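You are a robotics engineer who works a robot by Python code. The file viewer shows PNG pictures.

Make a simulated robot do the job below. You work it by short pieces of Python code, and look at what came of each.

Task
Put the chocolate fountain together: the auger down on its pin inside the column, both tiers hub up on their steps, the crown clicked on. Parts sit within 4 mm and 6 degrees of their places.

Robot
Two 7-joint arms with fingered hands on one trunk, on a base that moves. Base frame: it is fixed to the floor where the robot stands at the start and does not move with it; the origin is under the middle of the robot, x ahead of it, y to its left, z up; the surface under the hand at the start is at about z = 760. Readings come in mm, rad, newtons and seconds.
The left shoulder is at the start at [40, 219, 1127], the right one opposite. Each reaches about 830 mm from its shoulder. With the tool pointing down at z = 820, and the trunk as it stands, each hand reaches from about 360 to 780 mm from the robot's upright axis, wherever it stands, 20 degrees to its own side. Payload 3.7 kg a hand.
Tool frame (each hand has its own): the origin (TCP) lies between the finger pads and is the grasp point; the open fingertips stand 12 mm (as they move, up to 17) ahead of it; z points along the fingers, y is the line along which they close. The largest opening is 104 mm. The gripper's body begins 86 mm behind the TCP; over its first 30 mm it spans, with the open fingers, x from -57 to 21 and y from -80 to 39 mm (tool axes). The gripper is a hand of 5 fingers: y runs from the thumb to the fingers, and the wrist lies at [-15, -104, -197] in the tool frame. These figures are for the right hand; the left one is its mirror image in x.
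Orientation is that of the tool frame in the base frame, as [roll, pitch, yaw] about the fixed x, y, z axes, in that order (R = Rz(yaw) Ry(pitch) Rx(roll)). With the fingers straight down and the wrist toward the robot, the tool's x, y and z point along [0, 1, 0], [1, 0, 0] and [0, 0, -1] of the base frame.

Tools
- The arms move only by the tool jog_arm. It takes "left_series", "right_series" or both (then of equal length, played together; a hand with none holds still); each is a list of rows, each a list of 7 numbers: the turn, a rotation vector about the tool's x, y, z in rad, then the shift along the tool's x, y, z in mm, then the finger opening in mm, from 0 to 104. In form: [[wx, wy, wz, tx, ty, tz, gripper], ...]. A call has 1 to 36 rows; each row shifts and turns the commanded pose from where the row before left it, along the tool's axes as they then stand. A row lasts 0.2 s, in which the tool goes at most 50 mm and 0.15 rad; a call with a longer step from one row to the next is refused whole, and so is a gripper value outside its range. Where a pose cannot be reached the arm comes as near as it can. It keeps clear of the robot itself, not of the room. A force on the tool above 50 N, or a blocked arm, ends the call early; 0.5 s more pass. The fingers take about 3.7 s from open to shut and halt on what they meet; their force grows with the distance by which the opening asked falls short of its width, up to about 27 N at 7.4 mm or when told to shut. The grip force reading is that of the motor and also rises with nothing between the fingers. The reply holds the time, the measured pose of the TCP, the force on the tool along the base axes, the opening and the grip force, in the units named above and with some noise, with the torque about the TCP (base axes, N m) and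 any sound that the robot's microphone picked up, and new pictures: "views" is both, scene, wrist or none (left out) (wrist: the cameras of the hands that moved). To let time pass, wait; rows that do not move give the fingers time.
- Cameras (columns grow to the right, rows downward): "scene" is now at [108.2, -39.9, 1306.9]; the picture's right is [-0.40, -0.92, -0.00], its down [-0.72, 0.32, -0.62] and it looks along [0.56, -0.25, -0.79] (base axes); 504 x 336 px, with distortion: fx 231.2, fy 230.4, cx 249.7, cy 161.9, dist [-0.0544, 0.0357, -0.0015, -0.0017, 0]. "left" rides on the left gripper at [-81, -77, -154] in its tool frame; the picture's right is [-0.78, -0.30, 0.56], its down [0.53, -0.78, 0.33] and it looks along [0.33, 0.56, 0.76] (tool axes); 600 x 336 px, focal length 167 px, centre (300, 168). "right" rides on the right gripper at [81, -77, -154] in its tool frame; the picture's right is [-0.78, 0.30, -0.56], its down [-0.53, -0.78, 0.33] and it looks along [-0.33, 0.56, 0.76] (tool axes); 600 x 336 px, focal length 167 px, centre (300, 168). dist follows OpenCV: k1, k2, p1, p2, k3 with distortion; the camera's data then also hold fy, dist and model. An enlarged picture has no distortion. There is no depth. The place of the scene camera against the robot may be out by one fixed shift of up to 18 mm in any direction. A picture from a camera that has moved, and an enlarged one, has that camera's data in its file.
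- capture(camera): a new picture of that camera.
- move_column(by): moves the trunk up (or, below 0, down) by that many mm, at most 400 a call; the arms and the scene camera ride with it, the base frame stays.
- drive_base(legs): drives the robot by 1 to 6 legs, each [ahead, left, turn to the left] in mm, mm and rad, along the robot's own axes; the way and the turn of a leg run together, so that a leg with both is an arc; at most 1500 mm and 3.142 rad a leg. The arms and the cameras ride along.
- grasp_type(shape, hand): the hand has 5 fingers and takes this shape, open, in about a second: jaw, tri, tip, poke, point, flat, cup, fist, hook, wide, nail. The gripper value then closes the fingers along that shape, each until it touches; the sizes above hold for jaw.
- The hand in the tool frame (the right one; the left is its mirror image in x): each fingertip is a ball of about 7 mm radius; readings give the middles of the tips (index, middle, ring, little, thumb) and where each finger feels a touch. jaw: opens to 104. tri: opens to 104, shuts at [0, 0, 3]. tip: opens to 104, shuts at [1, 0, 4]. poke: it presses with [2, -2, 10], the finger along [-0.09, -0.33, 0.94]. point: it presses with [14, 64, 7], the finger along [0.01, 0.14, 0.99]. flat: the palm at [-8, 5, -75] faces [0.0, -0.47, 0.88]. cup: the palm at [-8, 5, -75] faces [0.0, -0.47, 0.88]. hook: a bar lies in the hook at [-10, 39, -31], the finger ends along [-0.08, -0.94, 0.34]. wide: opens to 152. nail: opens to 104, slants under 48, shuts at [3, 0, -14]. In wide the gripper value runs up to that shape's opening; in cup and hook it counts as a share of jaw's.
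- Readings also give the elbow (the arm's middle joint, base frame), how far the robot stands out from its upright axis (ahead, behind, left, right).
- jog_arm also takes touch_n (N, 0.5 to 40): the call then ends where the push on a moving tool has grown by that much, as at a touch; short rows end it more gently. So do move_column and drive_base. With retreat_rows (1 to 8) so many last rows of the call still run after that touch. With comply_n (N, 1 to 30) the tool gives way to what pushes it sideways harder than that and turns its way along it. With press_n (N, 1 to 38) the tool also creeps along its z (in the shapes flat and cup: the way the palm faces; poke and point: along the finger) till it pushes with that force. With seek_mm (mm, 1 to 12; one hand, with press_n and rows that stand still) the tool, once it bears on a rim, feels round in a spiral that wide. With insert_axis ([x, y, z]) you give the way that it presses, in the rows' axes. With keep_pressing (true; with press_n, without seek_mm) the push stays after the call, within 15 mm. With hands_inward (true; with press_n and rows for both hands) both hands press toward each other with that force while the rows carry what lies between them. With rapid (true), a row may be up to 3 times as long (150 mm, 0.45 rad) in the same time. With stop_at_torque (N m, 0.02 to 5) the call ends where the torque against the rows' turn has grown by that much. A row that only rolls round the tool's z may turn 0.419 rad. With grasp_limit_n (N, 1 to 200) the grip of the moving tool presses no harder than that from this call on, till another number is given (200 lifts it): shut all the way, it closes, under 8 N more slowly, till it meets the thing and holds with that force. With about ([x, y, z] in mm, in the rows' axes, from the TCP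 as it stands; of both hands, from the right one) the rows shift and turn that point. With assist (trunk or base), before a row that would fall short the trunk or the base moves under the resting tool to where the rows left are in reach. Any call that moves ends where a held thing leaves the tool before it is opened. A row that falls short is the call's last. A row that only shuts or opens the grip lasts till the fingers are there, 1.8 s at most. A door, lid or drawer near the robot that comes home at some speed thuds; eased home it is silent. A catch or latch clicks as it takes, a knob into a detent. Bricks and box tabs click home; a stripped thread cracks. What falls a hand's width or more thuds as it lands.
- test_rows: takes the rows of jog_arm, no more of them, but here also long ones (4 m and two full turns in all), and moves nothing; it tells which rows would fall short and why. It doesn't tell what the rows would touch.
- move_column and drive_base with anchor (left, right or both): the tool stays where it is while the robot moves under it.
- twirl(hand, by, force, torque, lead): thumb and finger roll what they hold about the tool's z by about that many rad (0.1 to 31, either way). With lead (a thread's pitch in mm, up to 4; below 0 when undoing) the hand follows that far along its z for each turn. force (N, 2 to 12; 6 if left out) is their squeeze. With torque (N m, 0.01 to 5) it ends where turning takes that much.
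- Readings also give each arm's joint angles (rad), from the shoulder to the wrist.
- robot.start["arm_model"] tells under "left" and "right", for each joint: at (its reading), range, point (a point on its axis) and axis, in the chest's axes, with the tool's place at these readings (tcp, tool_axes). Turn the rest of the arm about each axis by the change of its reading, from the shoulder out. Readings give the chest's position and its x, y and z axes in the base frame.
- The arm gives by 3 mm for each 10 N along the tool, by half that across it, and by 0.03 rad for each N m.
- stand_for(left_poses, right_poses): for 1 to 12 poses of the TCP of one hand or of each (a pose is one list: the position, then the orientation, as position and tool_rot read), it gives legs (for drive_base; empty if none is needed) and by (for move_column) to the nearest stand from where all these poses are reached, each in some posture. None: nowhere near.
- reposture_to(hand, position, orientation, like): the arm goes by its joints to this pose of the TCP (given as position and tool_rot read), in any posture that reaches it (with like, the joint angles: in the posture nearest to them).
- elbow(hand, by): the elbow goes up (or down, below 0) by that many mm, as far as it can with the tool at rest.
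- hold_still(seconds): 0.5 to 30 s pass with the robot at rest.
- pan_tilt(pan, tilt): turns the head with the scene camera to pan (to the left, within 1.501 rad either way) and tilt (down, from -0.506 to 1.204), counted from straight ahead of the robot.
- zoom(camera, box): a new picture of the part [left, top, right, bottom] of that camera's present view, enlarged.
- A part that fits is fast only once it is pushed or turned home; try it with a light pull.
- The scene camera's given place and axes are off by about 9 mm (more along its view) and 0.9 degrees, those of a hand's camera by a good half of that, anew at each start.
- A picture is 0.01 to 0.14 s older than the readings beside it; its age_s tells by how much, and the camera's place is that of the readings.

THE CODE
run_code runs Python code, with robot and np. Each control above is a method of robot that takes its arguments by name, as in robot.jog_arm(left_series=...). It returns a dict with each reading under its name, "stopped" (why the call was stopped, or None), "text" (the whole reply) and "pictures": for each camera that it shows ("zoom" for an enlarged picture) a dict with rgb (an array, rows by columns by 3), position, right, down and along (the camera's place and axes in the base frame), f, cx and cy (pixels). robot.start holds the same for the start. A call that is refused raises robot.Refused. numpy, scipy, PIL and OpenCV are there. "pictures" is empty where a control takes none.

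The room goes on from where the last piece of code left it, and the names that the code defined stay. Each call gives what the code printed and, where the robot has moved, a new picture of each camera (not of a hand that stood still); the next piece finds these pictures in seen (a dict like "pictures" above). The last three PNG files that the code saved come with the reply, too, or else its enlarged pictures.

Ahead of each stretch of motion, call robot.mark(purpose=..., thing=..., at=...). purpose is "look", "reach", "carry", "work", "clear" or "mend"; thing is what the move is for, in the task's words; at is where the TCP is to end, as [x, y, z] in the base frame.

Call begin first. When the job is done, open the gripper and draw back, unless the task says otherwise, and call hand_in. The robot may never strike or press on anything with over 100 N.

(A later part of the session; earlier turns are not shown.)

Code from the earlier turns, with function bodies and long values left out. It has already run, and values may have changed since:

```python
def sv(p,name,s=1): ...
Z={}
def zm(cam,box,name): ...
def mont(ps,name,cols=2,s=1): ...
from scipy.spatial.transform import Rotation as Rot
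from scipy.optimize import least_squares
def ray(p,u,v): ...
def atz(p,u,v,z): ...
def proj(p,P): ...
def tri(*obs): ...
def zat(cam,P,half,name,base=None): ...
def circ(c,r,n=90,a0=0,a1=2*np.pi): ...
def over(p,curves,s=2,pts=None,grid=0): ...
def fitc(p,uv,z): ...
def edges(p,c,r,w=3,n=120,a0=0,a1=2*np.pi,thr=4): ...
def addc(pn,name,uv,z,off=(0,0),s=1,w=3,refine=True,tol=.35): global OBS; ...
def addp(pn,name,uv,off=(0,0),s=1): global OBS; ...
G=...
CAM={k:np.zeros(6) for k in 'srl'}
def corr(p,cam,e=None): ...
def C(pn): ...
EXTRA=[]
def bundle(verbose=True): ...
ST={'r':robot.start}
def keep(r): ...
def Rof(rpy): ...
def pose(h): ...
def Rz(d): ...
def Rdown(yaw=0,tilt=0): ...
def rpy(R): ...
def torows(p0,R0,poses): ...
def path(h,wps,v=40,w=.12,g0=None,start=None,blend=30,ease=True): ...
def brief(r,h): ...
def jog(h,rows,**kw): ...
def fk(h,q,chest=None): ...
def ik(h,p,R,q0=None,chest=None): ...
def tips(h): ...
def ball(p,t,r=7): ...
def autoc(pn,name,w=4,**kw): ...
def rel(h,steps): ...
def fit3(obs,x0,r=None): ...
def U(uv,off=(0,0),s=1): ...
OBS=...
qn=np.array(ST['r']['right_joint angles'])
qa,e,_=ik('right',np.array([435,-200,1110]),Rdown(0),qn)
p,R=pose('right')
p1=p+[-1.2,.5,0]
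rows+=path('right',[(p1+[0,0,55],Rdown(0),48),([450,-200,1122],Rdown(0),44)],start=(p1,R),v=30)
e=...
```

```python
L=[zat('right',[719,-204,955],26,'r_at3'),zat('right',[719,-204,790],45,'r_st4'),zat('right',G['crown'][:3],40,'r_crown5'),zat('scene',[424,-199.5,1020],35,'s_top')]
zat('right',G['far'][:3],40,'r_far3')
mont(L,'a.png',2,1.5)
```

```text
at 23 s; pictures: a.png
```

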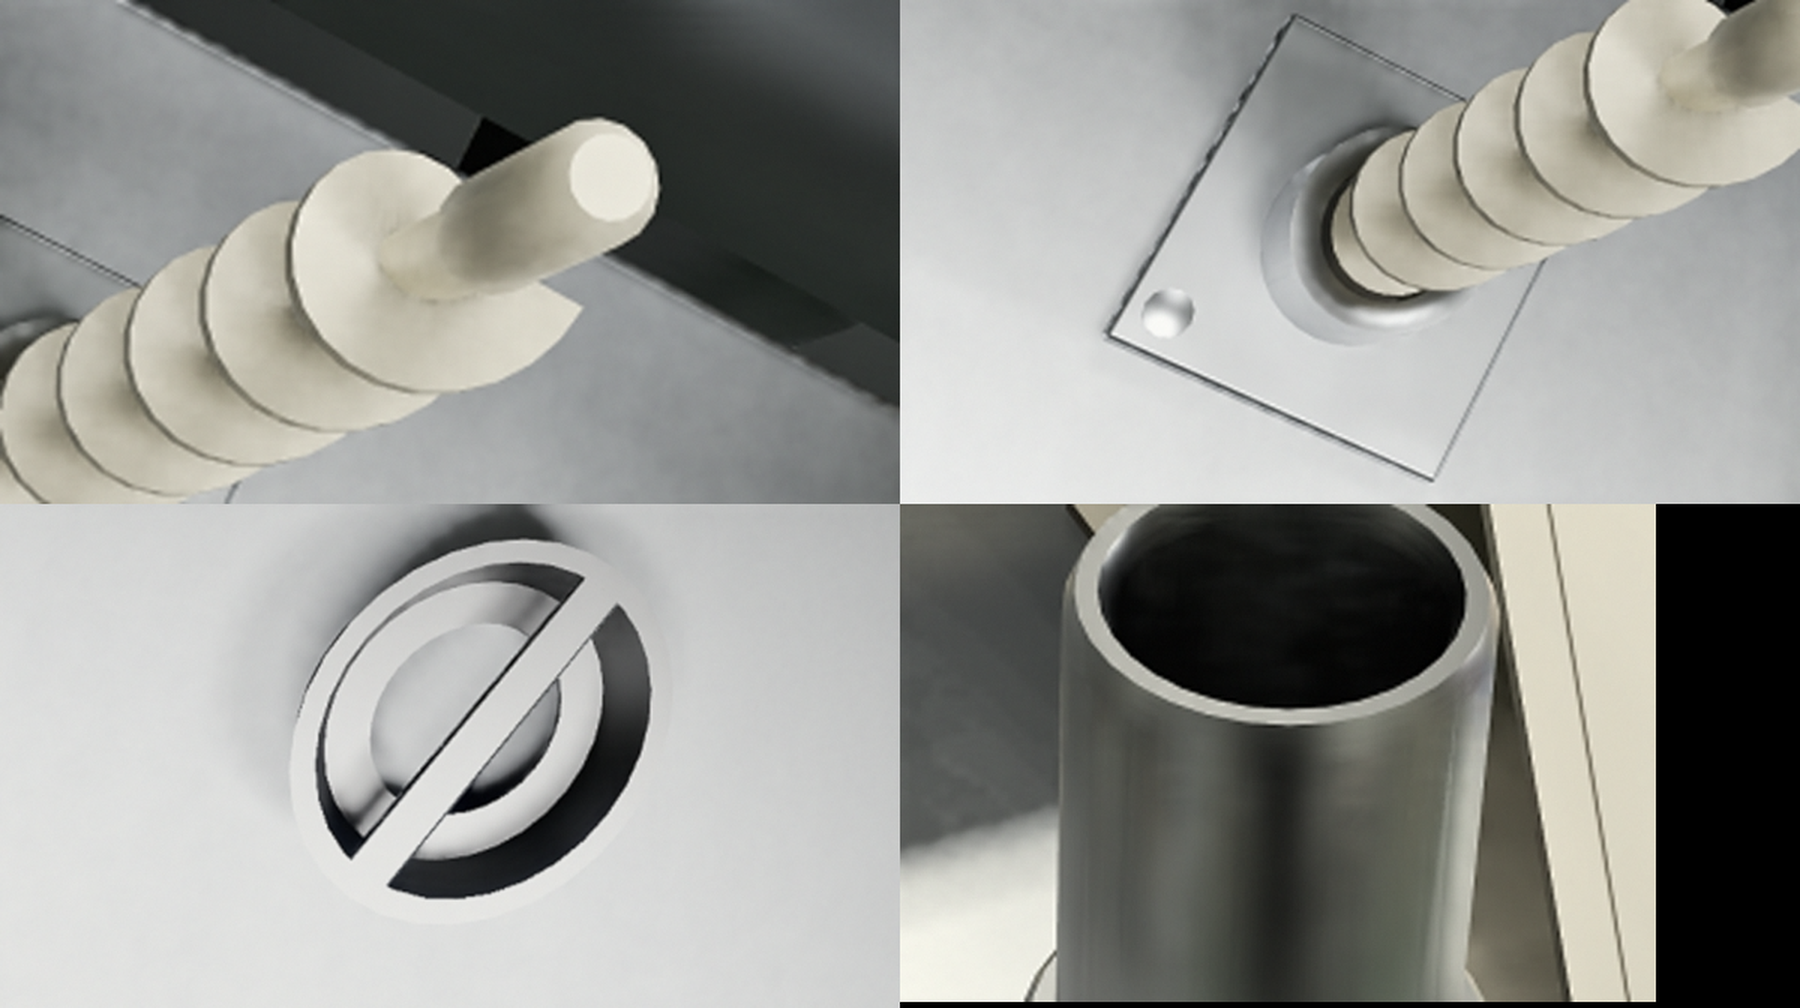

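```python
VN={}
def vkey(pn): return (pn[0],)+tuple(np.round(Z[pn]['position'],1))
def C(pn): return corr(Z[pn],pn[0],CAM[pn[0]]+VN.get(vkey(pn),0))
def bundle(show=None):
    names=sorted({o[3] for o in OBS});views=sorted({vkey(o[0]) for o in OBS})
    for n in names:
        if n not in G: G[n]=list(tri(*[(Z[o[0]],*o[4]) for o in OBS if o[3]==n])[0])
    idx={};x0=[*CAM['s'],*CAM['r'],*CAM['l']]
    for n in names: idx[n]=slice(len(x0),len(x0)+len(G[n]));x0+=list(G[n])
    for v in views: idx[v]=slice(len(x0),len(x0)+6);x0+=list(VN.get(v,np.zeros(6)))
    vk={o[0]:vkey(o[0]) for o in OBS}
    def res(x,det=False):
        E={'s':x[0:6],'r':x[6:12],'l':x[12:18]};out=[];D=[]
        out+=[E['s']/[9,9,11,9,9,9],E['r']/[3,3,3.5,5,5,5],E['l']/[3,3,3.5,5,5,5]]
        for v in views: out.append(x[idx[v]]/([.3,.3,.3,.5,.5,.5] if v[0]=='s' else [.5,.5,.5,1.5,1.5,1.5]))
        cache={}
        for pn,cam,kind,n,uv in OBS:
            v=vk[pn]
            if v not in cache: cache[v]=corr(Z[pn],cam,E[cam]+x[idx[v]])
            p=dict(cache[v]);p['f'],p['cx'],p['cy']=Z[pn]['f'],Z[pn]['cx'],Z[pn]['cy']
            g=x[idx[n]];dist=np.linalg.norm(g[:3]-p['position'])
            if kind=='p': r=(proj(p,g)[0]-uv)*dist/p['f'];out.append(r/(.25+.5*dist/p['f']))
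            else:
                d=np.outer((uv[:,0]-p['cx'])/p['f'],p['right'])+np.outer((uv[:,1]-p['cy'])/p['f'],p['down'])+p['along']
                Q=p['position']+d*((g[2]-p['position'][2])/d[:,2])[:,None]
                r=np.linalg.norm(Q[:,:2]-g[:2],axis=1)-g[3]
                out.append(r/((1.0 if 'rim' in n else .25)*np.sqrt(len(r)/3)))
            D.append((pn,n,round(float(np.sqrt((r**2).mean())),2)))
        gg={n:x[idx[n]] for n in names}
        for f in EXTRA: out.append(np.atleast_1d(f(gg,E)))
        return D if det else np.concatenate(out)
    s=least_squares(res,x0,loss='soft_l1',max_nfev=25);x=s.x
    sd=np.sqrt(np.diag(np.linalg.pinv(s.jac.T@s.jac)))
    CAM['s'],CAM['r'],CAM['l']=x[0:6],x[6:12],x[12:18]
    for v in views: VN[v]=x[idx[v]]
    for n in names:
        G[n]=x[idx[n]]
        if show is None or n in show: print(n,G[n],sd[idx[n]])
    print(CAM,s.cost); print([d for d in res(x,True) if d[2]>.5])
addp('r_at3','augtop',(613,177),s=1.5);addp('r_st4','screw',(1168,313),(900,0),1.5)
autoc('r_crown5','crown_in',7);autoc('r_far3','far_in',7)
zat('scene',[424,-199.5,1032],26,'s_top2');G['top_in']=[424,-199.5,1032,15.85]
bundle()
for v in VN: print(v,VN[v])
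print('flight top end',tri((C('r_at2'),467/1.5,422/1.5),(C('s_at2'),(1396-900)/1.5,376/1.5),(C('r_at3'),583/1.5,308/1.5)))
for z in (1030,1032,1034): print(fitc(C('s_top'),U([(1098,590),(1466,595),(1285,709),(1160,512),(1405,512)],(900,504),1.5),z)[:2])
```

```text
r_crown5 crown_in [ 616.45 -203.84  802.69] 25.75 110
r_far3 far_in [633.78  33.37 806.13] 23.45 114
aughub [ 720.69 -204.97  791.99   11.02] [1.64 1.53 1.95 0.11]
augtop [ 720.14 -204.65  981.13] [1.56 1.48 1.85]
card [ 774.72 -342.08  765.18] [2.05 1.81 2.33]
cardBL [ 582.49 -345.85  770.23] [1.62 1.55 2.46]
cardTL [ 727.96 -342.06 1028.63] [4.59 2.16 2.57]
col [ 502.96 -550.42  952.5    17.88] [1.46 1.43 1.84 0.17]
col_in [ 502.94 -550.33  952.5    15.81] [1.44 1.42 1.84 0.11]
collar [ 424.76 -199.19  866.51   31.83] [1.54 1.44 1.95 0.14]
crown [ 614.37 -201.41  803.71   28.91] [1.55 1.48 1.89 0.09]
crown_in [ 614.35 -201.4   803.67   25.3 ] [1.54 1.48 1.88 0.07]
f1 [ 537.55 -547.1   936.34] [1.35 1.34 1.73]
f2 [ 466.68 -554.75  934.49] [1.34 1.31 1.57]
far [632.1   31.71 807.63  28.13] [1.71 1.63 2.04 0.11]
far_in [632.18  31.74 807.52  23.04] [1.69 1.62 2.02 0.08]
far_rim [633.33  31.9  762.06  75.72] [2.15 1.78 2.62 0.6 ]
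mscrew [ 922.22 -552.2   978.03] [3.08 1.73 2.27]
near [415.38  16.64 801.68  24.66] [1.62 1.58 1.99 0.1 ]
near_in [415.19  16.53 801.96  19.54] [1.62 1.59 2.02 0.1 ]
near_rim [415.2   16.7  762.55  54.87] [1.79 1.68 2.9  0.45]
pin [ 424.84 -199.28  858.43] [1.58 1.46 2.06]
screw [ 697.52 -182.12  768.15] [1.63 1.53 1.98]
ss1 [ 372.22 -372.47  768.39] [1.77 1.92 3.12]
ss2 [ 472.49 -371.06  769.09] [2.37 2.11 3.6 ]
{'s': array([-6.18,  6.24, -7.15,  5.23,  9.31,  0.37]), 'r': array([-4.56,  1.86,  4.64, -3.82, -0.8 ,  1.22]), 'l': array([-0.16,  2.84, -1.38, -0.32, -5.31,  1.5 ])} 23.600700336766963
[('s_aug', 'card', 0.72), ('s_tiers', 'far_rim', 0.6), ('r_aug', 'augtop', 1.64)]
('l', np.float64(503.1), np.float64(5.6), np.float64(1172.3)) [-0.    0.06 -0.03 -0.03 -0.34  0.13]
('r', np.float64(291.0), np.float64(-248.5), np.float64(1205.5)) [ 0.16  0.09 -0.42  0.07  0.26 -0.8 ]
('r', np.float64(349.2), np.float64(-119.3), np.float64(1168.5)) [ 0.17 -0.16  0.19  0.41  0.55  0.19]
('r', np.float64(426.5), np.float64(-472.9), np.float64(1093.9)) [-0.17  0.14  0.07 -0.08 -0.55  0.32]
('r', np.float64(443.1), np.float64(-486.6), np.float64(1187.2)) [-0.11 -0.07  0.13 -0.45 -0.32  0.13]
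('r', np.float64(614.3), np.float64(-123.5), np.float64(1275.6)) [-0.12  0.05  0.01 -0.24 -0.02  0.19]
('s', np.float64(108.2), np.float64(-39.9), np.float64(1306.9)) [-0.01  0.1   0.05 -0.24 -0.01  0.04]
('s', np.float64(108.4), np.float64(-38.7), np.float64(1306.8)) [-0.06 -0.08 -0.01  0.2  -0.11 -0.06]
('s', np.float64(108.9), np.float64(-40.6), np.float64(1306.8)) [ 0.   -0.01 -0.    0.01  0.01  0.  ]
('s', np.float64(109.0), np.float64(-40.7), np.float64(1306.8)) [ 0.06 -0.01 -0.04  0.03  0.14  0.02]
flight top end (array([ 720.21, -218.16,  944.68]), [0.1, 0.1, 0.0])
(array([ 428.2 , -200.97, 1030.  ]), np.float64(15.988342796903416))
(array([ 425.87, -199.74, 1032.  ]), np.float64(15.873243487749939))
(array([ 423.54, -198.5 , 1034.  ]), np.float64(15.758142457258288))
at 23 s; pictures: 123_zoom.png
```

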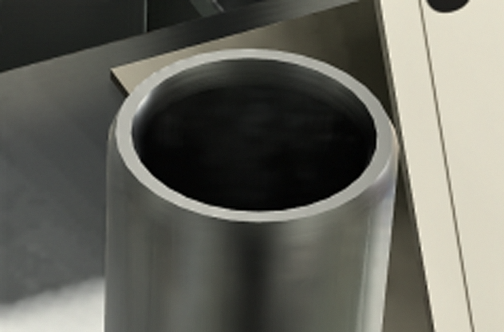

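```python
robot.mark(purpose='reach',thing='auger',at=[720.3,-204.7,974])
rows=path('right',[([720.5,-204.3,1030],Rdown(0),38),([720.5,-204.3,974],Rdown(0),34)],g0=44,v=28)
print(robot.test_rows(right_series=rows)['text'])
r=jog('right',rows);print(r['right_fingertips'])
a=zat('scene',[720,-204,972],35,'s_a4');b=zat('right',[720,-204,972],35,'r_a4')
cs=[circ(G['augtop'],4.3,30)]
mont([over(C(n),cs+[ball(C(n),t) for t in tips('right')[[0,1,4]]],1.5) for n in ['s_a4','r_a4']],'a.png',2)
```

```text
every row is in reach
right fingertips at the last pose, as now bent (base frame): [[750.0, -197.0, 970.0], [750.0, -215.0, 970.0], [713.0, -231.0, 1030.0], [712.0, -242.0, 1035.0], [691.0, -206.0, 971.0]]
t 24.6 stopped None
   position [721.0, -205.9, 975.1]
   tool_rot [3.14, 0.005, 1.57]
   contact_force [0.0, 0.7, 0.2]
   wrist_torque [0.02, -0.01, -0.01]
   gripper_width 34.2
   gripper_force 0.1
   joint angles [1.597, 0.398, -1.421, 0.836, 1.189, -1.119, 0.483]
   right joints allow a turn about the tool's z of [0.873, -0.524]
   chest [3.4, -1.2, 1125.4] base [-3.9, 0.9, -0.001]
[[8.9, 23.9, 3.7], [-9.0, 24.2, 3.8], [-24.8, -7.8, -55.0], [-37.8, -7.1, -61.1], [0.5, -25.4, 2.7]]
at 25 s; pictures: scene, right, a.png
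```

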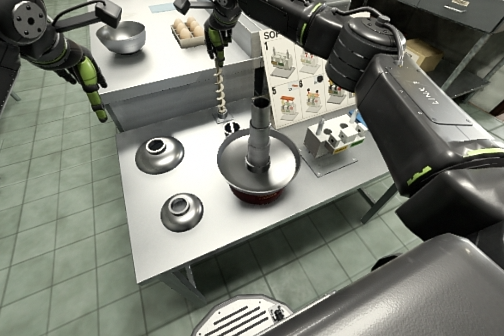

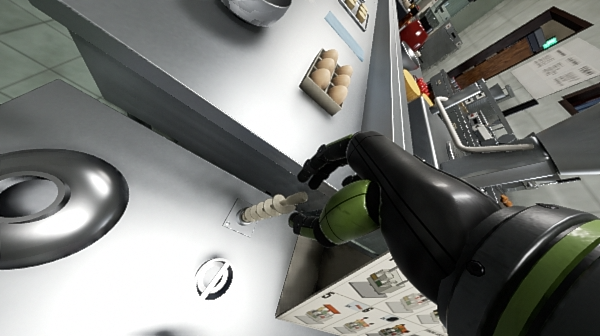

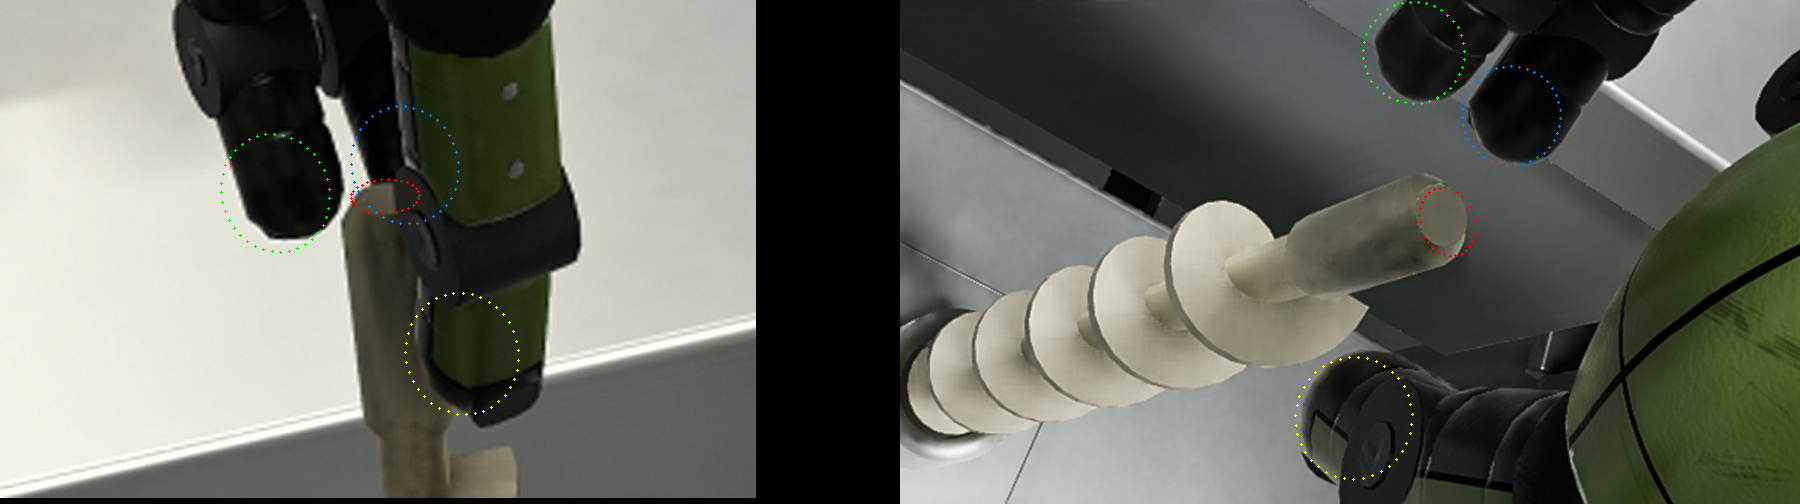

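```python
r=jog('right',rel('right',[([-.6,1,-.7],29),([-.6,.9,-.7],24),([0,0,0],0),([0,0,0],0),([0,0,0],0)]),grasp_limit_n=14)
print(r['right_fingertips'])
a=zat('scene',[720,-204,972],35,'s_a5');b=zat('right',[720,-204,955],40,'r_a5')
mont([over(C(n),cs,1.5) for n in ['s_a5','r_a5']],'a.png',2)
p,R=pose('right')
rows=path('right',[(p+[0,0,70],Rdown(0),0),([600,-202,1240],Rdown(-2),0),([500,-200,1275],Rdown(-5),0),([424.5,-199.2,1262],Rdown(-5),0)],v=28,blend=30)
print(len(rows),robot.test_rows(right_series=rows)['text'])
```

```text
t 27.3 stopped None
   position [719.9, -202.9, 972.0]
   tool_rot [3.14, 0.005, 1.57]
   contact_force [0.1, -0.1, -0.2]
   wrist_torque [0.02, 0.04, 0.0]
   gripper_width 3.4
   gripper_force 10.2
   joint angles [1.593, 0.4, -1.421, 0.848, 1.183, -1.119, 0.496]
   left_mean force [0.04, 0.09, -0.01]
   right_mean force [-0.31, -0.28, 0.05]
   right_touch [[4.5, 6.8, 4.1], [-4.9, 3.0, 3.2], None, None, [0.6, -4.7, 3.2]]
   right joints allow a turn about the tool's z of [0.873, -0.524]
   chest [3.4, -1.2, 1125.4] base [-3.9, 0.9, -0.001]
[[8.7, 10.1, 3.7], [-8.7, 3.5, 2.6], [-25.4, -7.0, -63.1], [-35.8, -7.1, -67.7], [0.3, -9.4, 3.2]]
20 every row is in reach
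right fingertips at the last pose, as now bent (base frame): [[434.0, -193.0, 1258.0], [426.0, -211.0, 1259.0], [414.0, -226.0, 1324.0], [413.0, -237.0, 1329.0], [414.0, -201.0, 1259.0]]
at 27 s; pictures: scene, right, a.png
```

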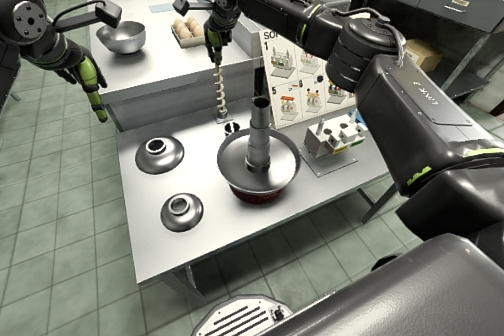

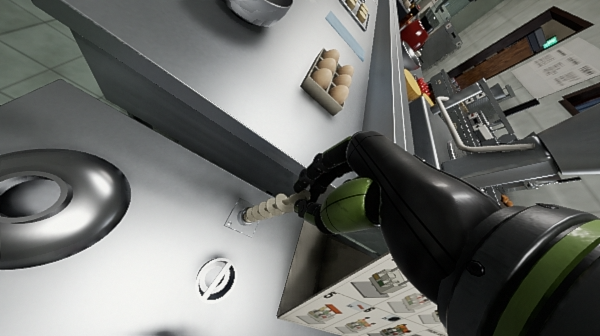

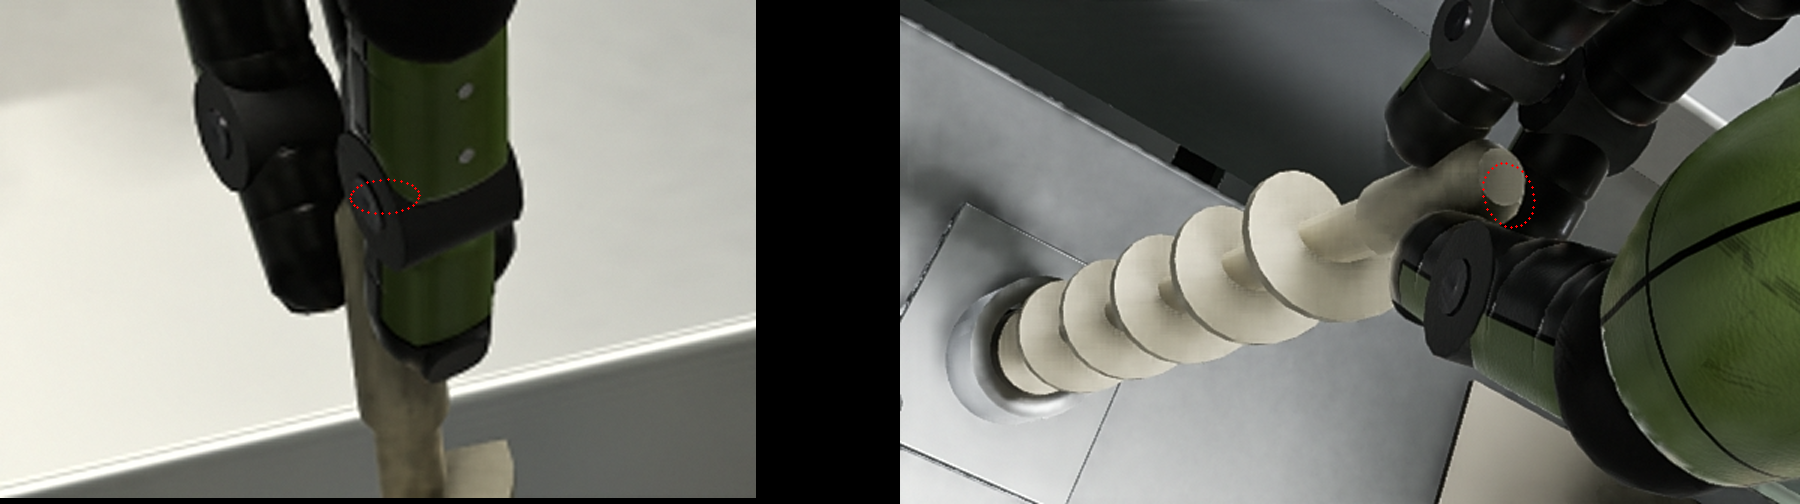

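```python
robot.mark(purpose='carry',thing='auger',at=[424,-200,1050])
p,R=pose('right')
rows=path('right',[(p+[0,0,70],Rdown(0),0),([600,-202,1235],Rdown(-2),0),([500,-200.5,1272],Rdown(-5),0),([423.5,-200.5,1260],Rdown(-5),0)],v=26,blend=30)
r=jog('right',rows)
p,R=pose('right')
a=zat('scene',[425,-199,1055],48,'s_a6');b=zat('right',[425,-199,1075],45,'r_a6');c=zat('right',p-[0,0,20],40,'r_a6b')
cs=[circ([424.8,-199.2,1033],15.85),circ([424.8,-199.2,p[2]-180],11)]
mont([over(C(n),cs,1.5) for n in ['s_a6','r_a6','r_a6b']],'a.png',2)
```

```text
t 32.0 stopped None
   position [422.3, -203.0, 1259.7]
   tool_rot [3.14, -0.001, 1.487]
   contact_force [-0.1, 0.7, -0.2]
   wrist_torque [0.0, 0.02, -0.02]
   gripper_width 2.0
   gripper_force 14.0
   joint angles [2.337, 0.782, -1.415, 1.716, 1.66, -1.834, 1.012]
   right_touch [[6.8, 7.8, 4.0], [-4.8, 3.5, 3.9], None, None, [0.9, -2.0, 2.0]]
   right joints allow a turn about the tool's z of [1.571, -2.094]
   chest [2.4, 0.1, 1126.9] base [-3.9, 0.9, -0.001]
at 32 s; pictures: scene, right, a.png
```

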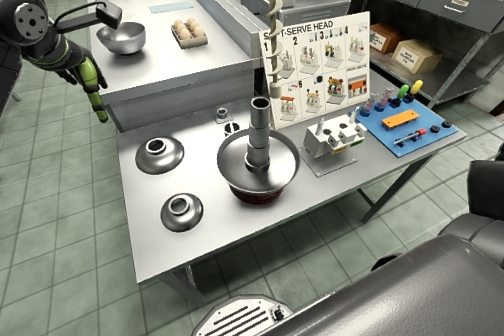

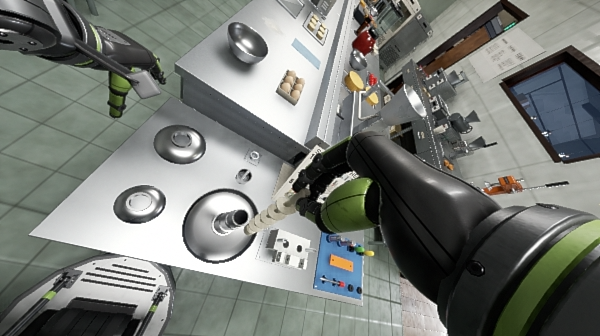

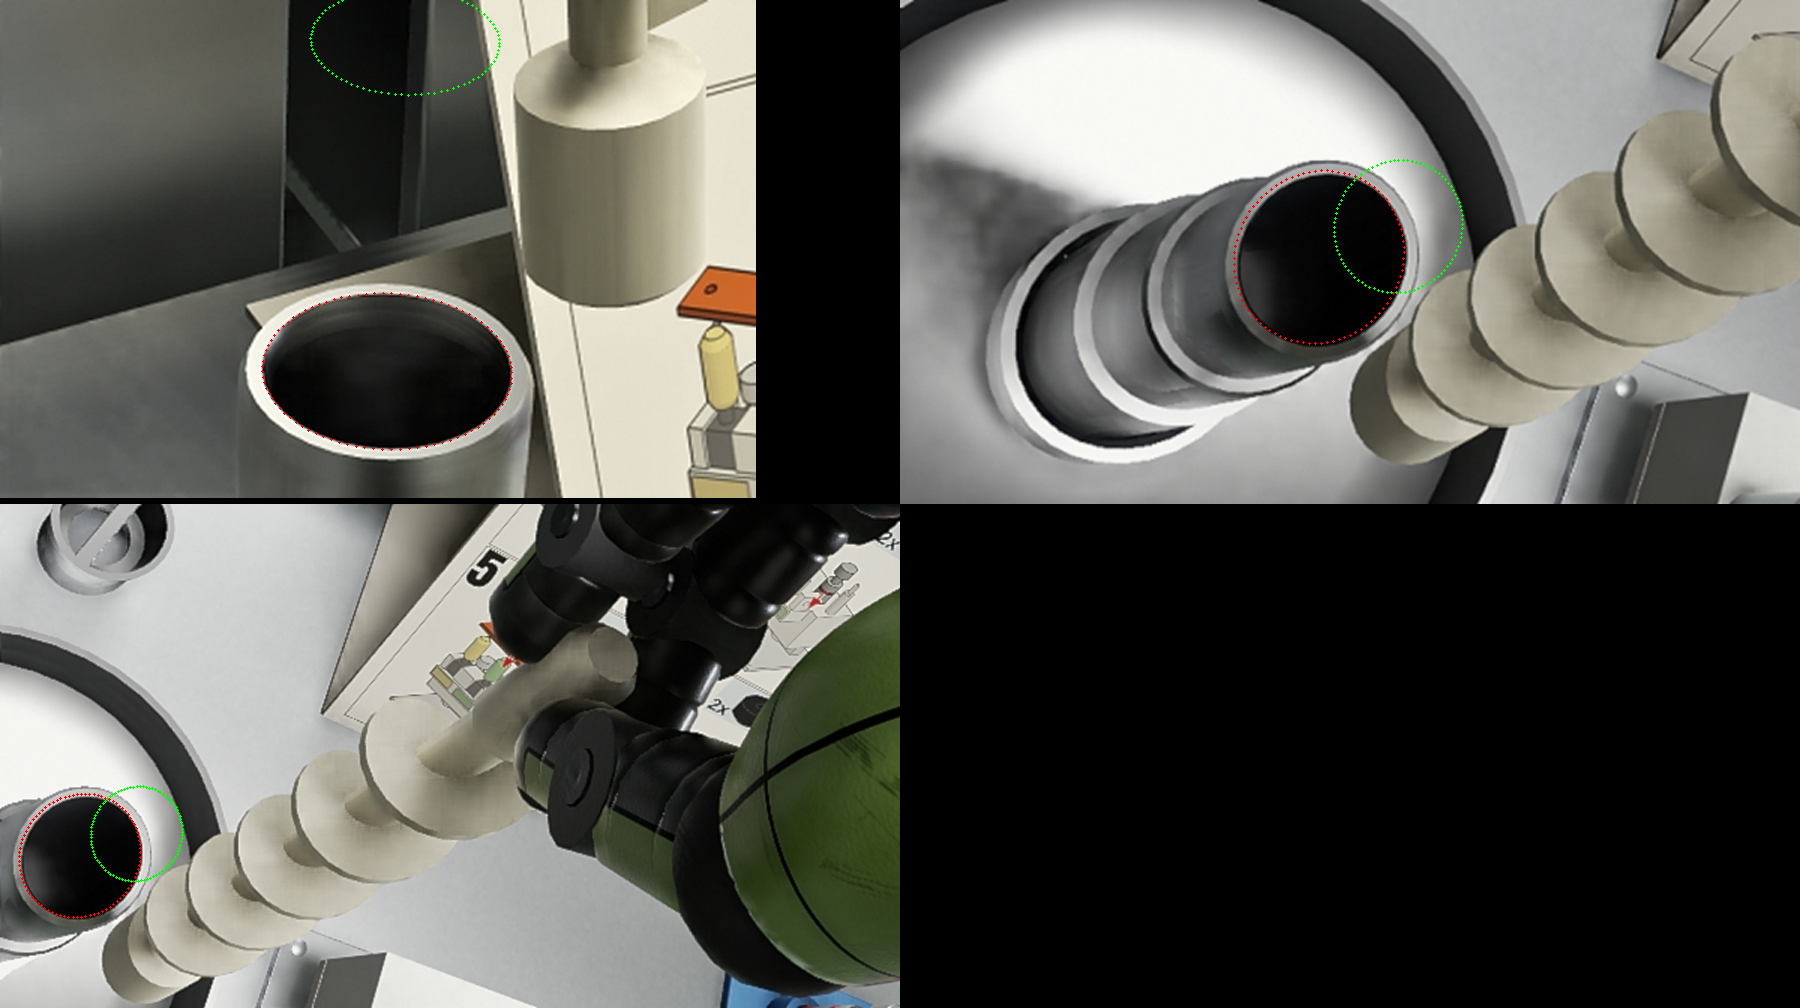

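```python
def circ3(c,n,r,N=60):
    n=n/np.linalg.norm(n);u=np.cross([0,1,0],n);u/=np.linalg.norm(u);v=np.cross(n,u);a=np.linspace(0,2*np.pi,N,endpoint=False)
    return c+r*(np.outer(np.cos(a),u)+np.outer(np.sin(a),v))
def cres(p,uv,c,n,r):
    out=[]
    for u,v in uv:
        o,d=ray(p,u,v);Q=o+d*((c-o)@n)/(d@n);out.append(np.linalg.norm(Q-c)-r)
    return np.array(out)
def fitaug(hubtop,hubbot,topobs,x0,Lt=189.2):
    def f(x):
        n=np.array([x[3],x[4],1.]);n/=np.linalg.norm(n);c=x[:3];o=[]
        for p,uv in hubtop: o.append(cres(p,uv,c,n,11))
        for p,uv in hubbot: o.append(cres(p,uv,c-n*x[5],n,11))
        for p,uv in topobs: o.append((proj(p,c+n*Lt)[0]-uv)*np.linalg.norm(c+n*Lt-p['position'])/p['f'])
        return np.concatenate(o)
    s=least_squares(f,x0);x=s.x;n=np.array([x[3],x[4],1.]);n/=np.linalg.norm(n)
    print('hubtop',x[:3],'n',np.round(n,3).tolist(),'hub len',x[5],'foot',x[:3]-n*x[5],'top',x[:3]+n*Lt,'res',np.abs(s.fun).max())
    return x[:3],n,x[5]
c,n,hl=fitaug([(C('s_a6'),U([(515,84),(707,76),(607,129),(545,117),(675,113)],s=1.5)),(C('r_a6'),U([(1386,378),(1405,424),(1450,443)],(900,0),1.5))],
 [(C('s_a6'),U([(606,306),(550,295),(665,293)],s=1.5)),(C('r_a6'),U([(1350,402),(1368,447),(1412,464),(1364,360)],(900,0),1.5))],
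 [(C('r_a6b'),U((613,654),(0,504),1.5))],[403,-215,1082,.1,.05,24])
p,R=pose('right');print('top in tool',R.T@(c+n*189.2-p),ST['r']['right_fingertips'])
a=zat('scene',[412,-210,1110],100,'s_a7');b=zat('right',[412,-210,1130],55,'r_a7')
cs=[circ3(c,n,11),circ3(c-n*hl,n,11),c+np.outer(np.linspace(0,189,60),n)]
L=[over(C(k),cs,1.5) for k in ['s_a7','r_a7']]
mont(L,'a.png',2)
```

```text
hubtop [ 405.48 -216.23 1081.87] n [0.11, 0.079, 0.991] hub len 22.766896926211786 foot [ 402.98 -218.02 1059.31] top [ 426.27 -201.34 1269.34] res 0.49442554928386784
top in tool [ 2.    3.84 -9.63] [[10.0, 10.5, 5.1], [-8.0, 3.3, 1.7], [-24.9, -3.8, -64.7], [-36.7, -6.4, -70.9], [-0.7, -6.6, 1.7]]
at 32 s; pictures: a.png
```

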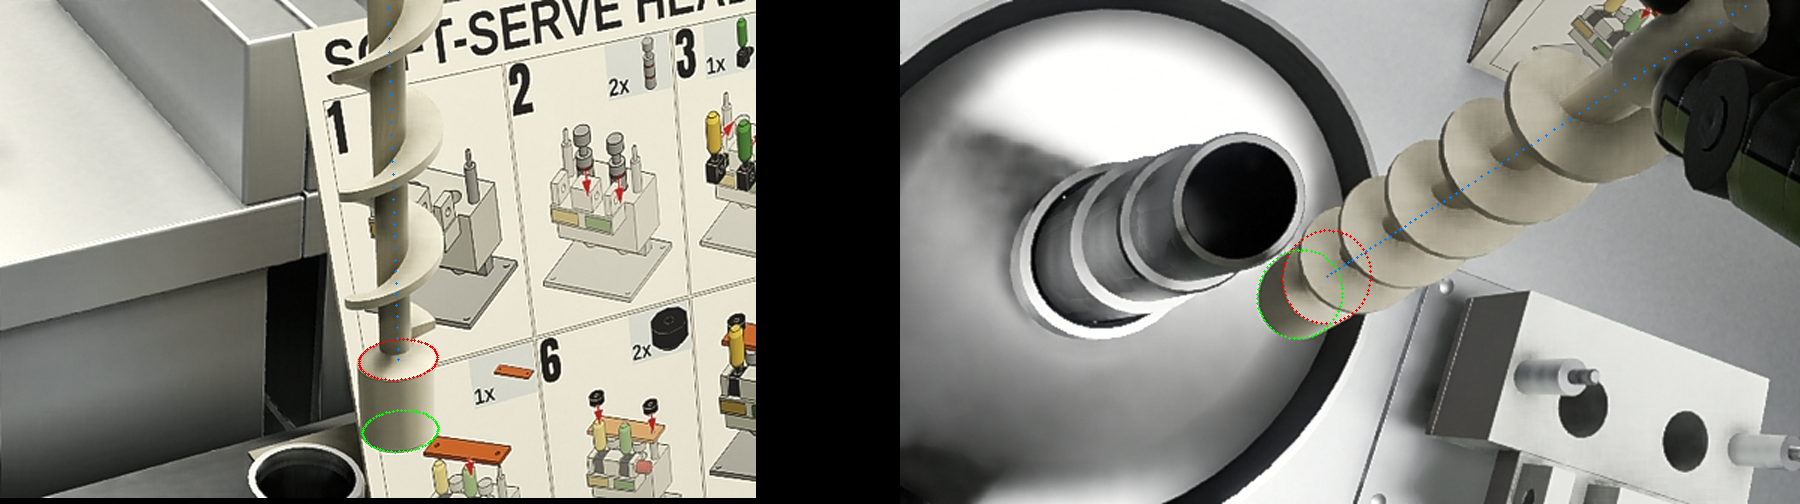

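```python
a=zat('scene',c+n*10,24,'s_a8')
cc=c+n*6.7
def spoke(c,n,ang,r0=0,r1=13.7):
    u=np.cross([0,1,0],n);u/=np.linalg.norm(u);v=np.cross(n,u);a=np.radians(ang)
    return c+np.outer(np.linspace(r0,r1,14),np.cos(a)*u+np.sin(a)*v)
print('low end before',tri((C('r_st3'),598/1.5,(743-504)/1.5),(C('s_st3'),(1365-900)/1.5,(661-504)/1.5),(C('r_stand2'),383,485-336))[0]-G['aughub'][:3])
sv(over(C('s_a8'),[spoke(cc,n,a_) for a_ in (-100,-90,-80,-70,-60)],2.5),'a.png')
```

```text
low end before [  0.91 -13.71   6.72]
at 32 s; pictures: a.png
```

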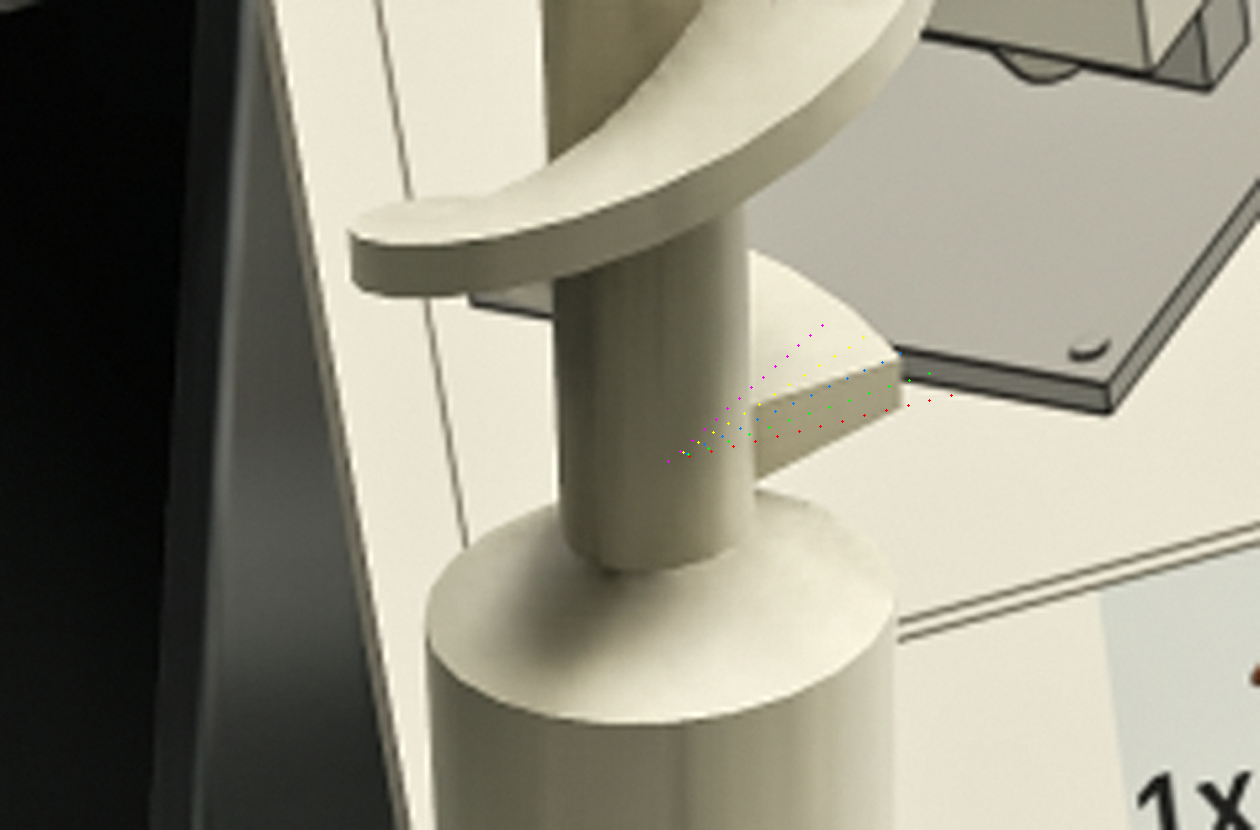

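```python
AX=np.array([424.8,-199.2])
def align(n):
    ax=np.cross(n,[0,0,1]);return Rot.from_rotvec(ax/np.linalg.norm(ax)*np.arcsin(np.linalg.norm(ax))).as_matrix()
p,R=pose('right');foot=c-n*hl
D=Rz(-15)@align(n);R1=D@R;p1=np.r_[AX,1042]+D@(p-foot)
print(p1,rpy(R1))
rows=path('right',[(p1,R1,0)],v=15,w=.07)
print(robot.test_rows(right_series=rows+path('right',[(p1-[0,0,200],R1,0)],start=(p1,R1)))['text'])
AUG=dict(c=R.T@(c-p),n=R.T@n)
r=jog('right',rows+[[0,0,0,0,0,0,0]])
p,R=pose('right');c=p+R@AUG['c'];n=R@AUG['n'];print(c-n*hl,n)
a=zat('scene',[425,-199,1052],40,'s_a9');b=zat('right',[425,-199,1060],32,'r_a9');zat('right',p-[0,0,20],40,'r_a9b');zat('scene',[425,-199,1110],100,'s_a9b')
cs=[circ([*AX,1033],15.85),circ3(c,n,11),circ3(c-n*hl,n,11),c+np.outer(np.linspace(0,189,60),n)]
mont([over(C(k),cs,1.5) for k in ['s_a9','r_a9','s_a9b','r_a9b']],'a.png',2)
```

```text
[ 421.79 -199.31 1243.85] [ 3.04 -0.09  1.23]
every row is in reach
right fingertips at the last pose, as now bent (base frame): [[435.0, -193.0, 1040.0], [422.0, -208.0, 1041.0], [401.0, -224.0, 1105.0], [395.0, -235.0, 1110.0], [415.0, -197.0, 1040.0]]
t 34.1 stopped None
   position [422.5, -198.0, 1244.5]
   tool_rot [3.036, -0.092, 1.228]
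   contact_force [-0.1, -1.0, -0.4]
   wrist_torque [-0.01, -0.02, 0.01]
   gripper_width 0.4
   gripper_force 13.6
   joint angles [2.414, 0.805, -1.531, 1.881, 1.592, -1.803, 1.381]
   right_touch [[6.7, 6.6, 4.1], [-4.0, 4.5, 1.9], None, None, [0.3, -1.4, 2.8]]
   right joints allow a turn about the tool's z of [1.571, -2.618]
   chest [2.4, 0.1, 1126.8] base [-3.9, 0.9, -0.001]
[ 425.82 -197.31 1042.65] [-0. -0.  1.]
at 34 s; pictures: scene, right, a.png
```

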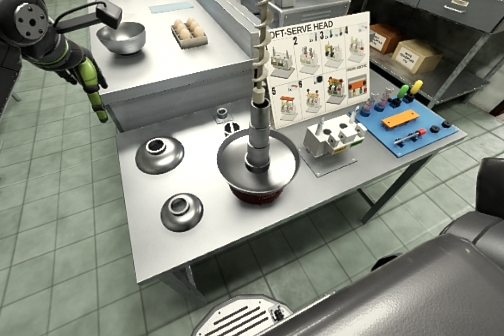

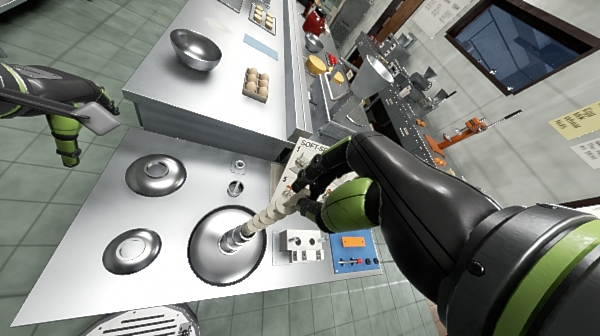

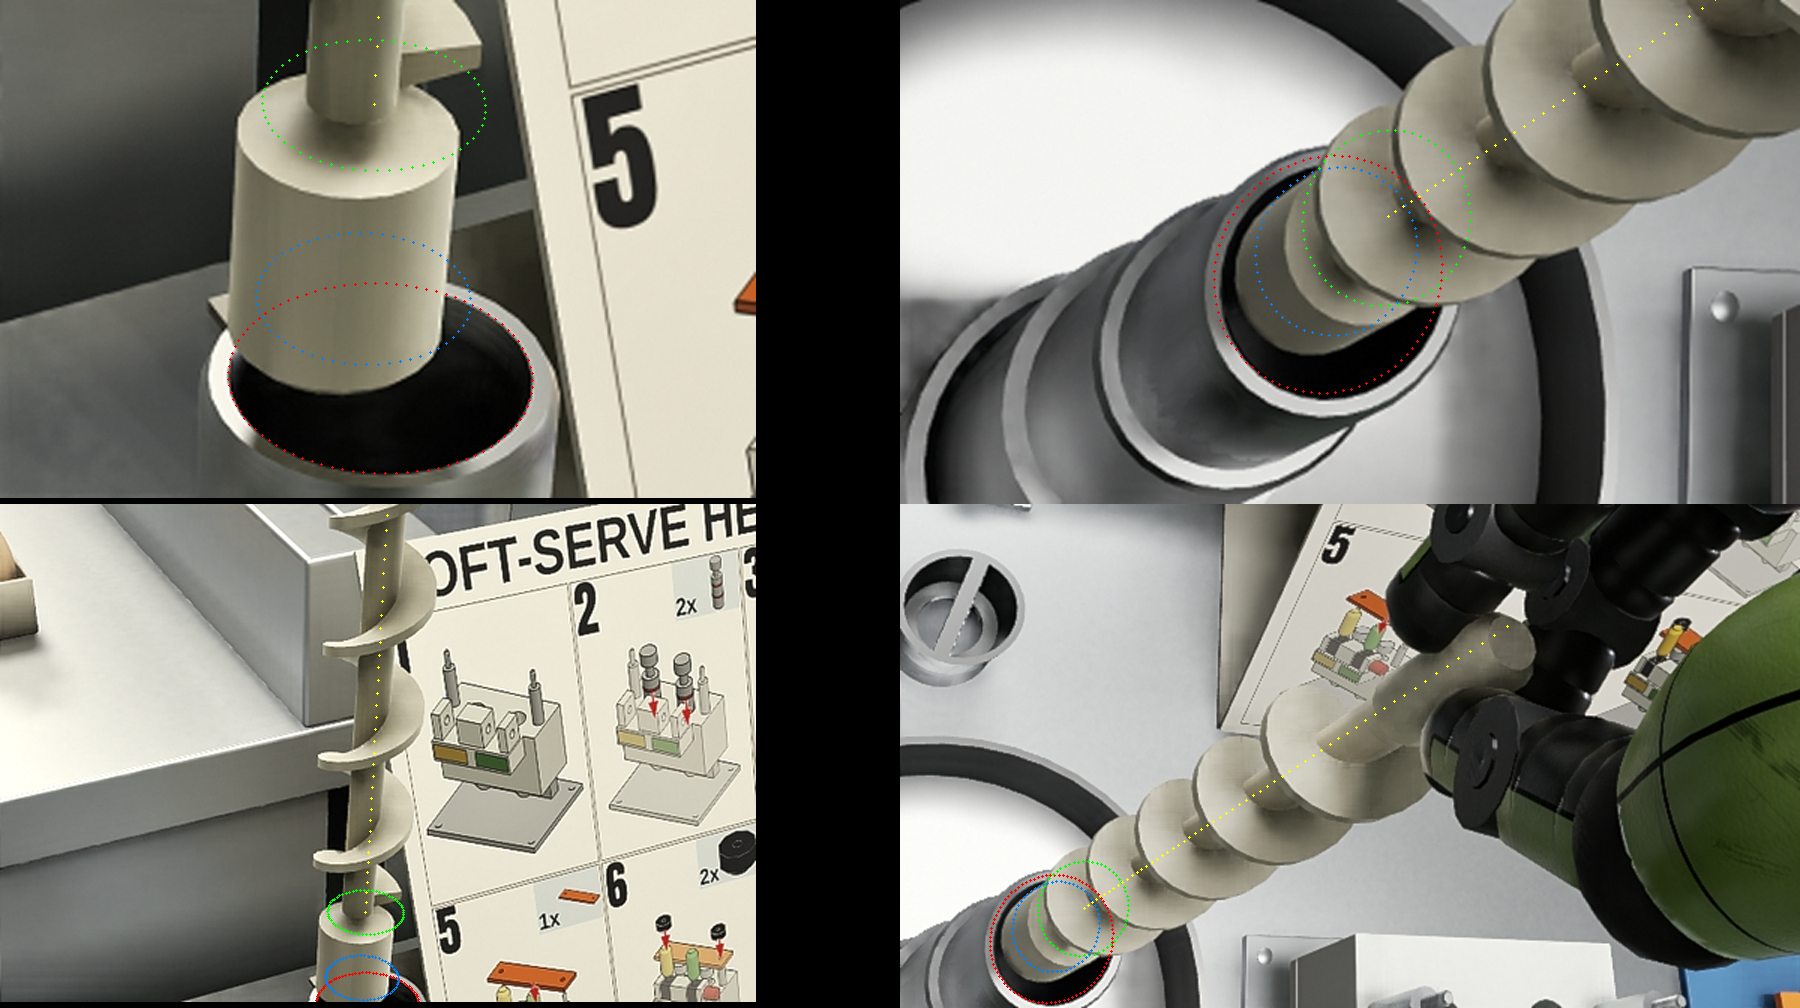

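```python
c,n,hl2=fitaug([(C('s_a9'),U([(237,133),(460,133),(345,198),(275,181),(420,183)],s=1.5)),(C('r_a9'),U([(1284,240),(1303,298),(1365,326)],(900,0),1.5))],
 [(C('s_a9'),U([(335,394),(265,377),(410,376)],s=1.5)),(C('r_a9'),U([(1235,272),(1255,328),(1310,355),(1253,216)],(900,0),1.5))],
 [(C('r_a9b'),U((1510,643),(900,504),1.5))],[423,-195,1065,0,0,23])
for k in ['s_a9','r_a9']:
    uv=U([(228,380),(533,382),(380,473),(280,450),(490,445),(480,310)],s=1.5) if k[0]=='s' else U([(1221,285),(1250,365),(1325,398),(1400,367),(1438,312),(1262,196)],(900,0),1.5)
    print(k,fitc(C(k),uv,1033)[:2])
p,R=pose('right');print('top in tool',R.T@(c+n*189.2-p),ST['r']['right_fingertips'])
```

```text
hubtop [ 424.03 -194.65 1064.08] n [-0.002, -0.022, 1.0] hub len 22.90343949549548 foot [ 424.07 -194.15 1041.19] top [ 423.69 -198.73 1253.24] res 0.9887170686664088
s_a9 (array([ 424.81, -199.12, 1033.  ]), np.float64(15.817156598693158))
r_a9 (array([ 423.83, -199.92, 1033.  ]), np.float64(15.493548777916207))
top in tool [ 0.52  2.28 -8.54] [[10.7, 8.8, 5.4], [-9.2, 3.0, 3.4], [-24.9, -3.8, -64.7], [-36.7, -6.4, -70.9], [-2.4, -6.2, 2.0]]
at 34 s; pictures: none, as the robot has not moved
```

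```python
p,R=pose('right');foot=c-n*hl
D=align(n);R1=D@R;p1=np.r_[424.6,-199.4,1037]+D@(p-foot)
rows=path('right',[(p1,R1,0)],v=3,w=.012,ease=False)+path('right',[(p1-[0,0,60],R1,0)],start=(p1,R1),v=5,ease=False)
AUG=dict(c=R.T@(c-p),n=R.T@n)
r=jog('right',rows,touch_n=3)
p,R=pose('right');c=p+R@AUG['c'];n=R@AUG['n'];print(c-n*hl,n)
zat('right',p-[0,0,30],45,'r_a9b');zat('scene',[425,-199,1090],100,'s_a9b')
cs=[circ([*AX,1033],15.85),c+np.outer(np.linspace(0,189,60),n)]
mont([over(C(k),cs,1.5) for k in ['s_a9b','r_a9b']],'a.png',2)
```

```text
t 35.5 stopped stopped in row 5 (right hand): the force on the tool changed by as much as was asked; the commanded pose now lies on the row's line, as far along as the tool got
   position [422.3, -199.9, 1236.2]
   tool_rot [3.028, -0.075, 1.229]
   contact_force [0.2, 0.3, 0.0]
   wrist_torque [0.04, 0.02, -0.01]
   gripper_width 0.1
   gripper_force 11.6
   joint angles [2.403, 0.808, -1.534, 1.901, 1.578, -1.806, 1.384]
   right_touch [[7.2, 8.5, 3.3], None, None, None, [-2.4, -1.4, 3.2]]
   right joints allow a turn about the tool's z of [1.745, -2.618]
   stopped in row 5 (right hand) the force on the tool changed by as much as was asked; the commanded pose now lies on the row's line, as far along as the tool got
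   chest [2.5, 0.2, 1126.8] base [-3.9, 0.9, -0.001]
[ 424.23 -199.85 1032.99] [-0. -0.  1.]
at 35 s; pictures: scene, right, a.png
```

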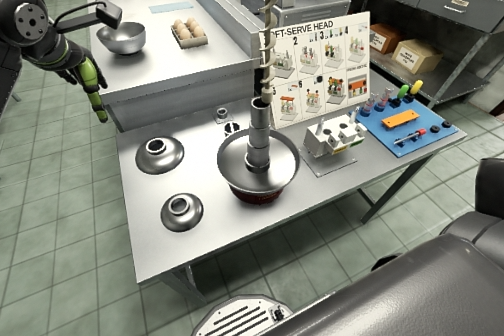

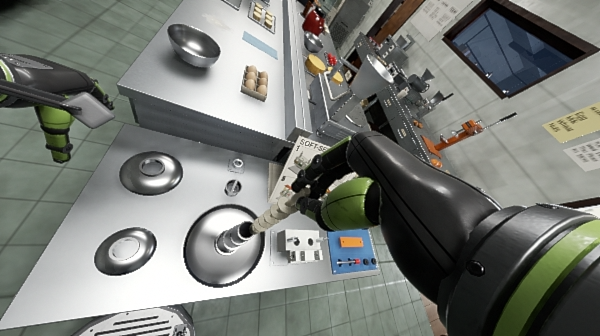

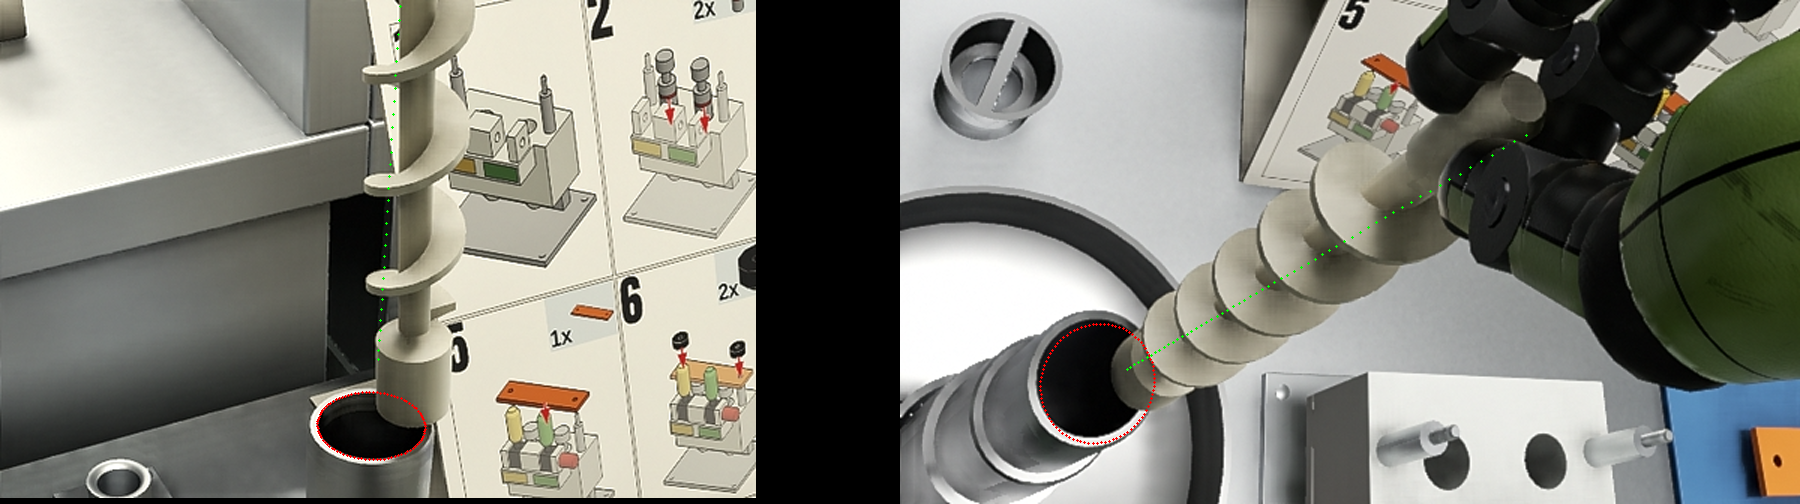

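```python
print(ST['r']['right_fingertips'])
a=zat('scene',[425,-205,1045],40,'s_a9');b=zat('right',[425,-205,1050],32,'r_a9');zat('right',p,22,'r_a9c')
mont([Z['s_a9'],Z['r_a9'],Z['r_a9c']],'a.png',2,1.5)
```

```text
[[10.7, 8.8, 5.4], [-9.8, 1.0, 1.4], [-24.9, -3.8, -64.7], [-36.7, -6.4, -70.9], [-2.0, -5.1, 2.3]]
at 35 s; pictures: a.png
```

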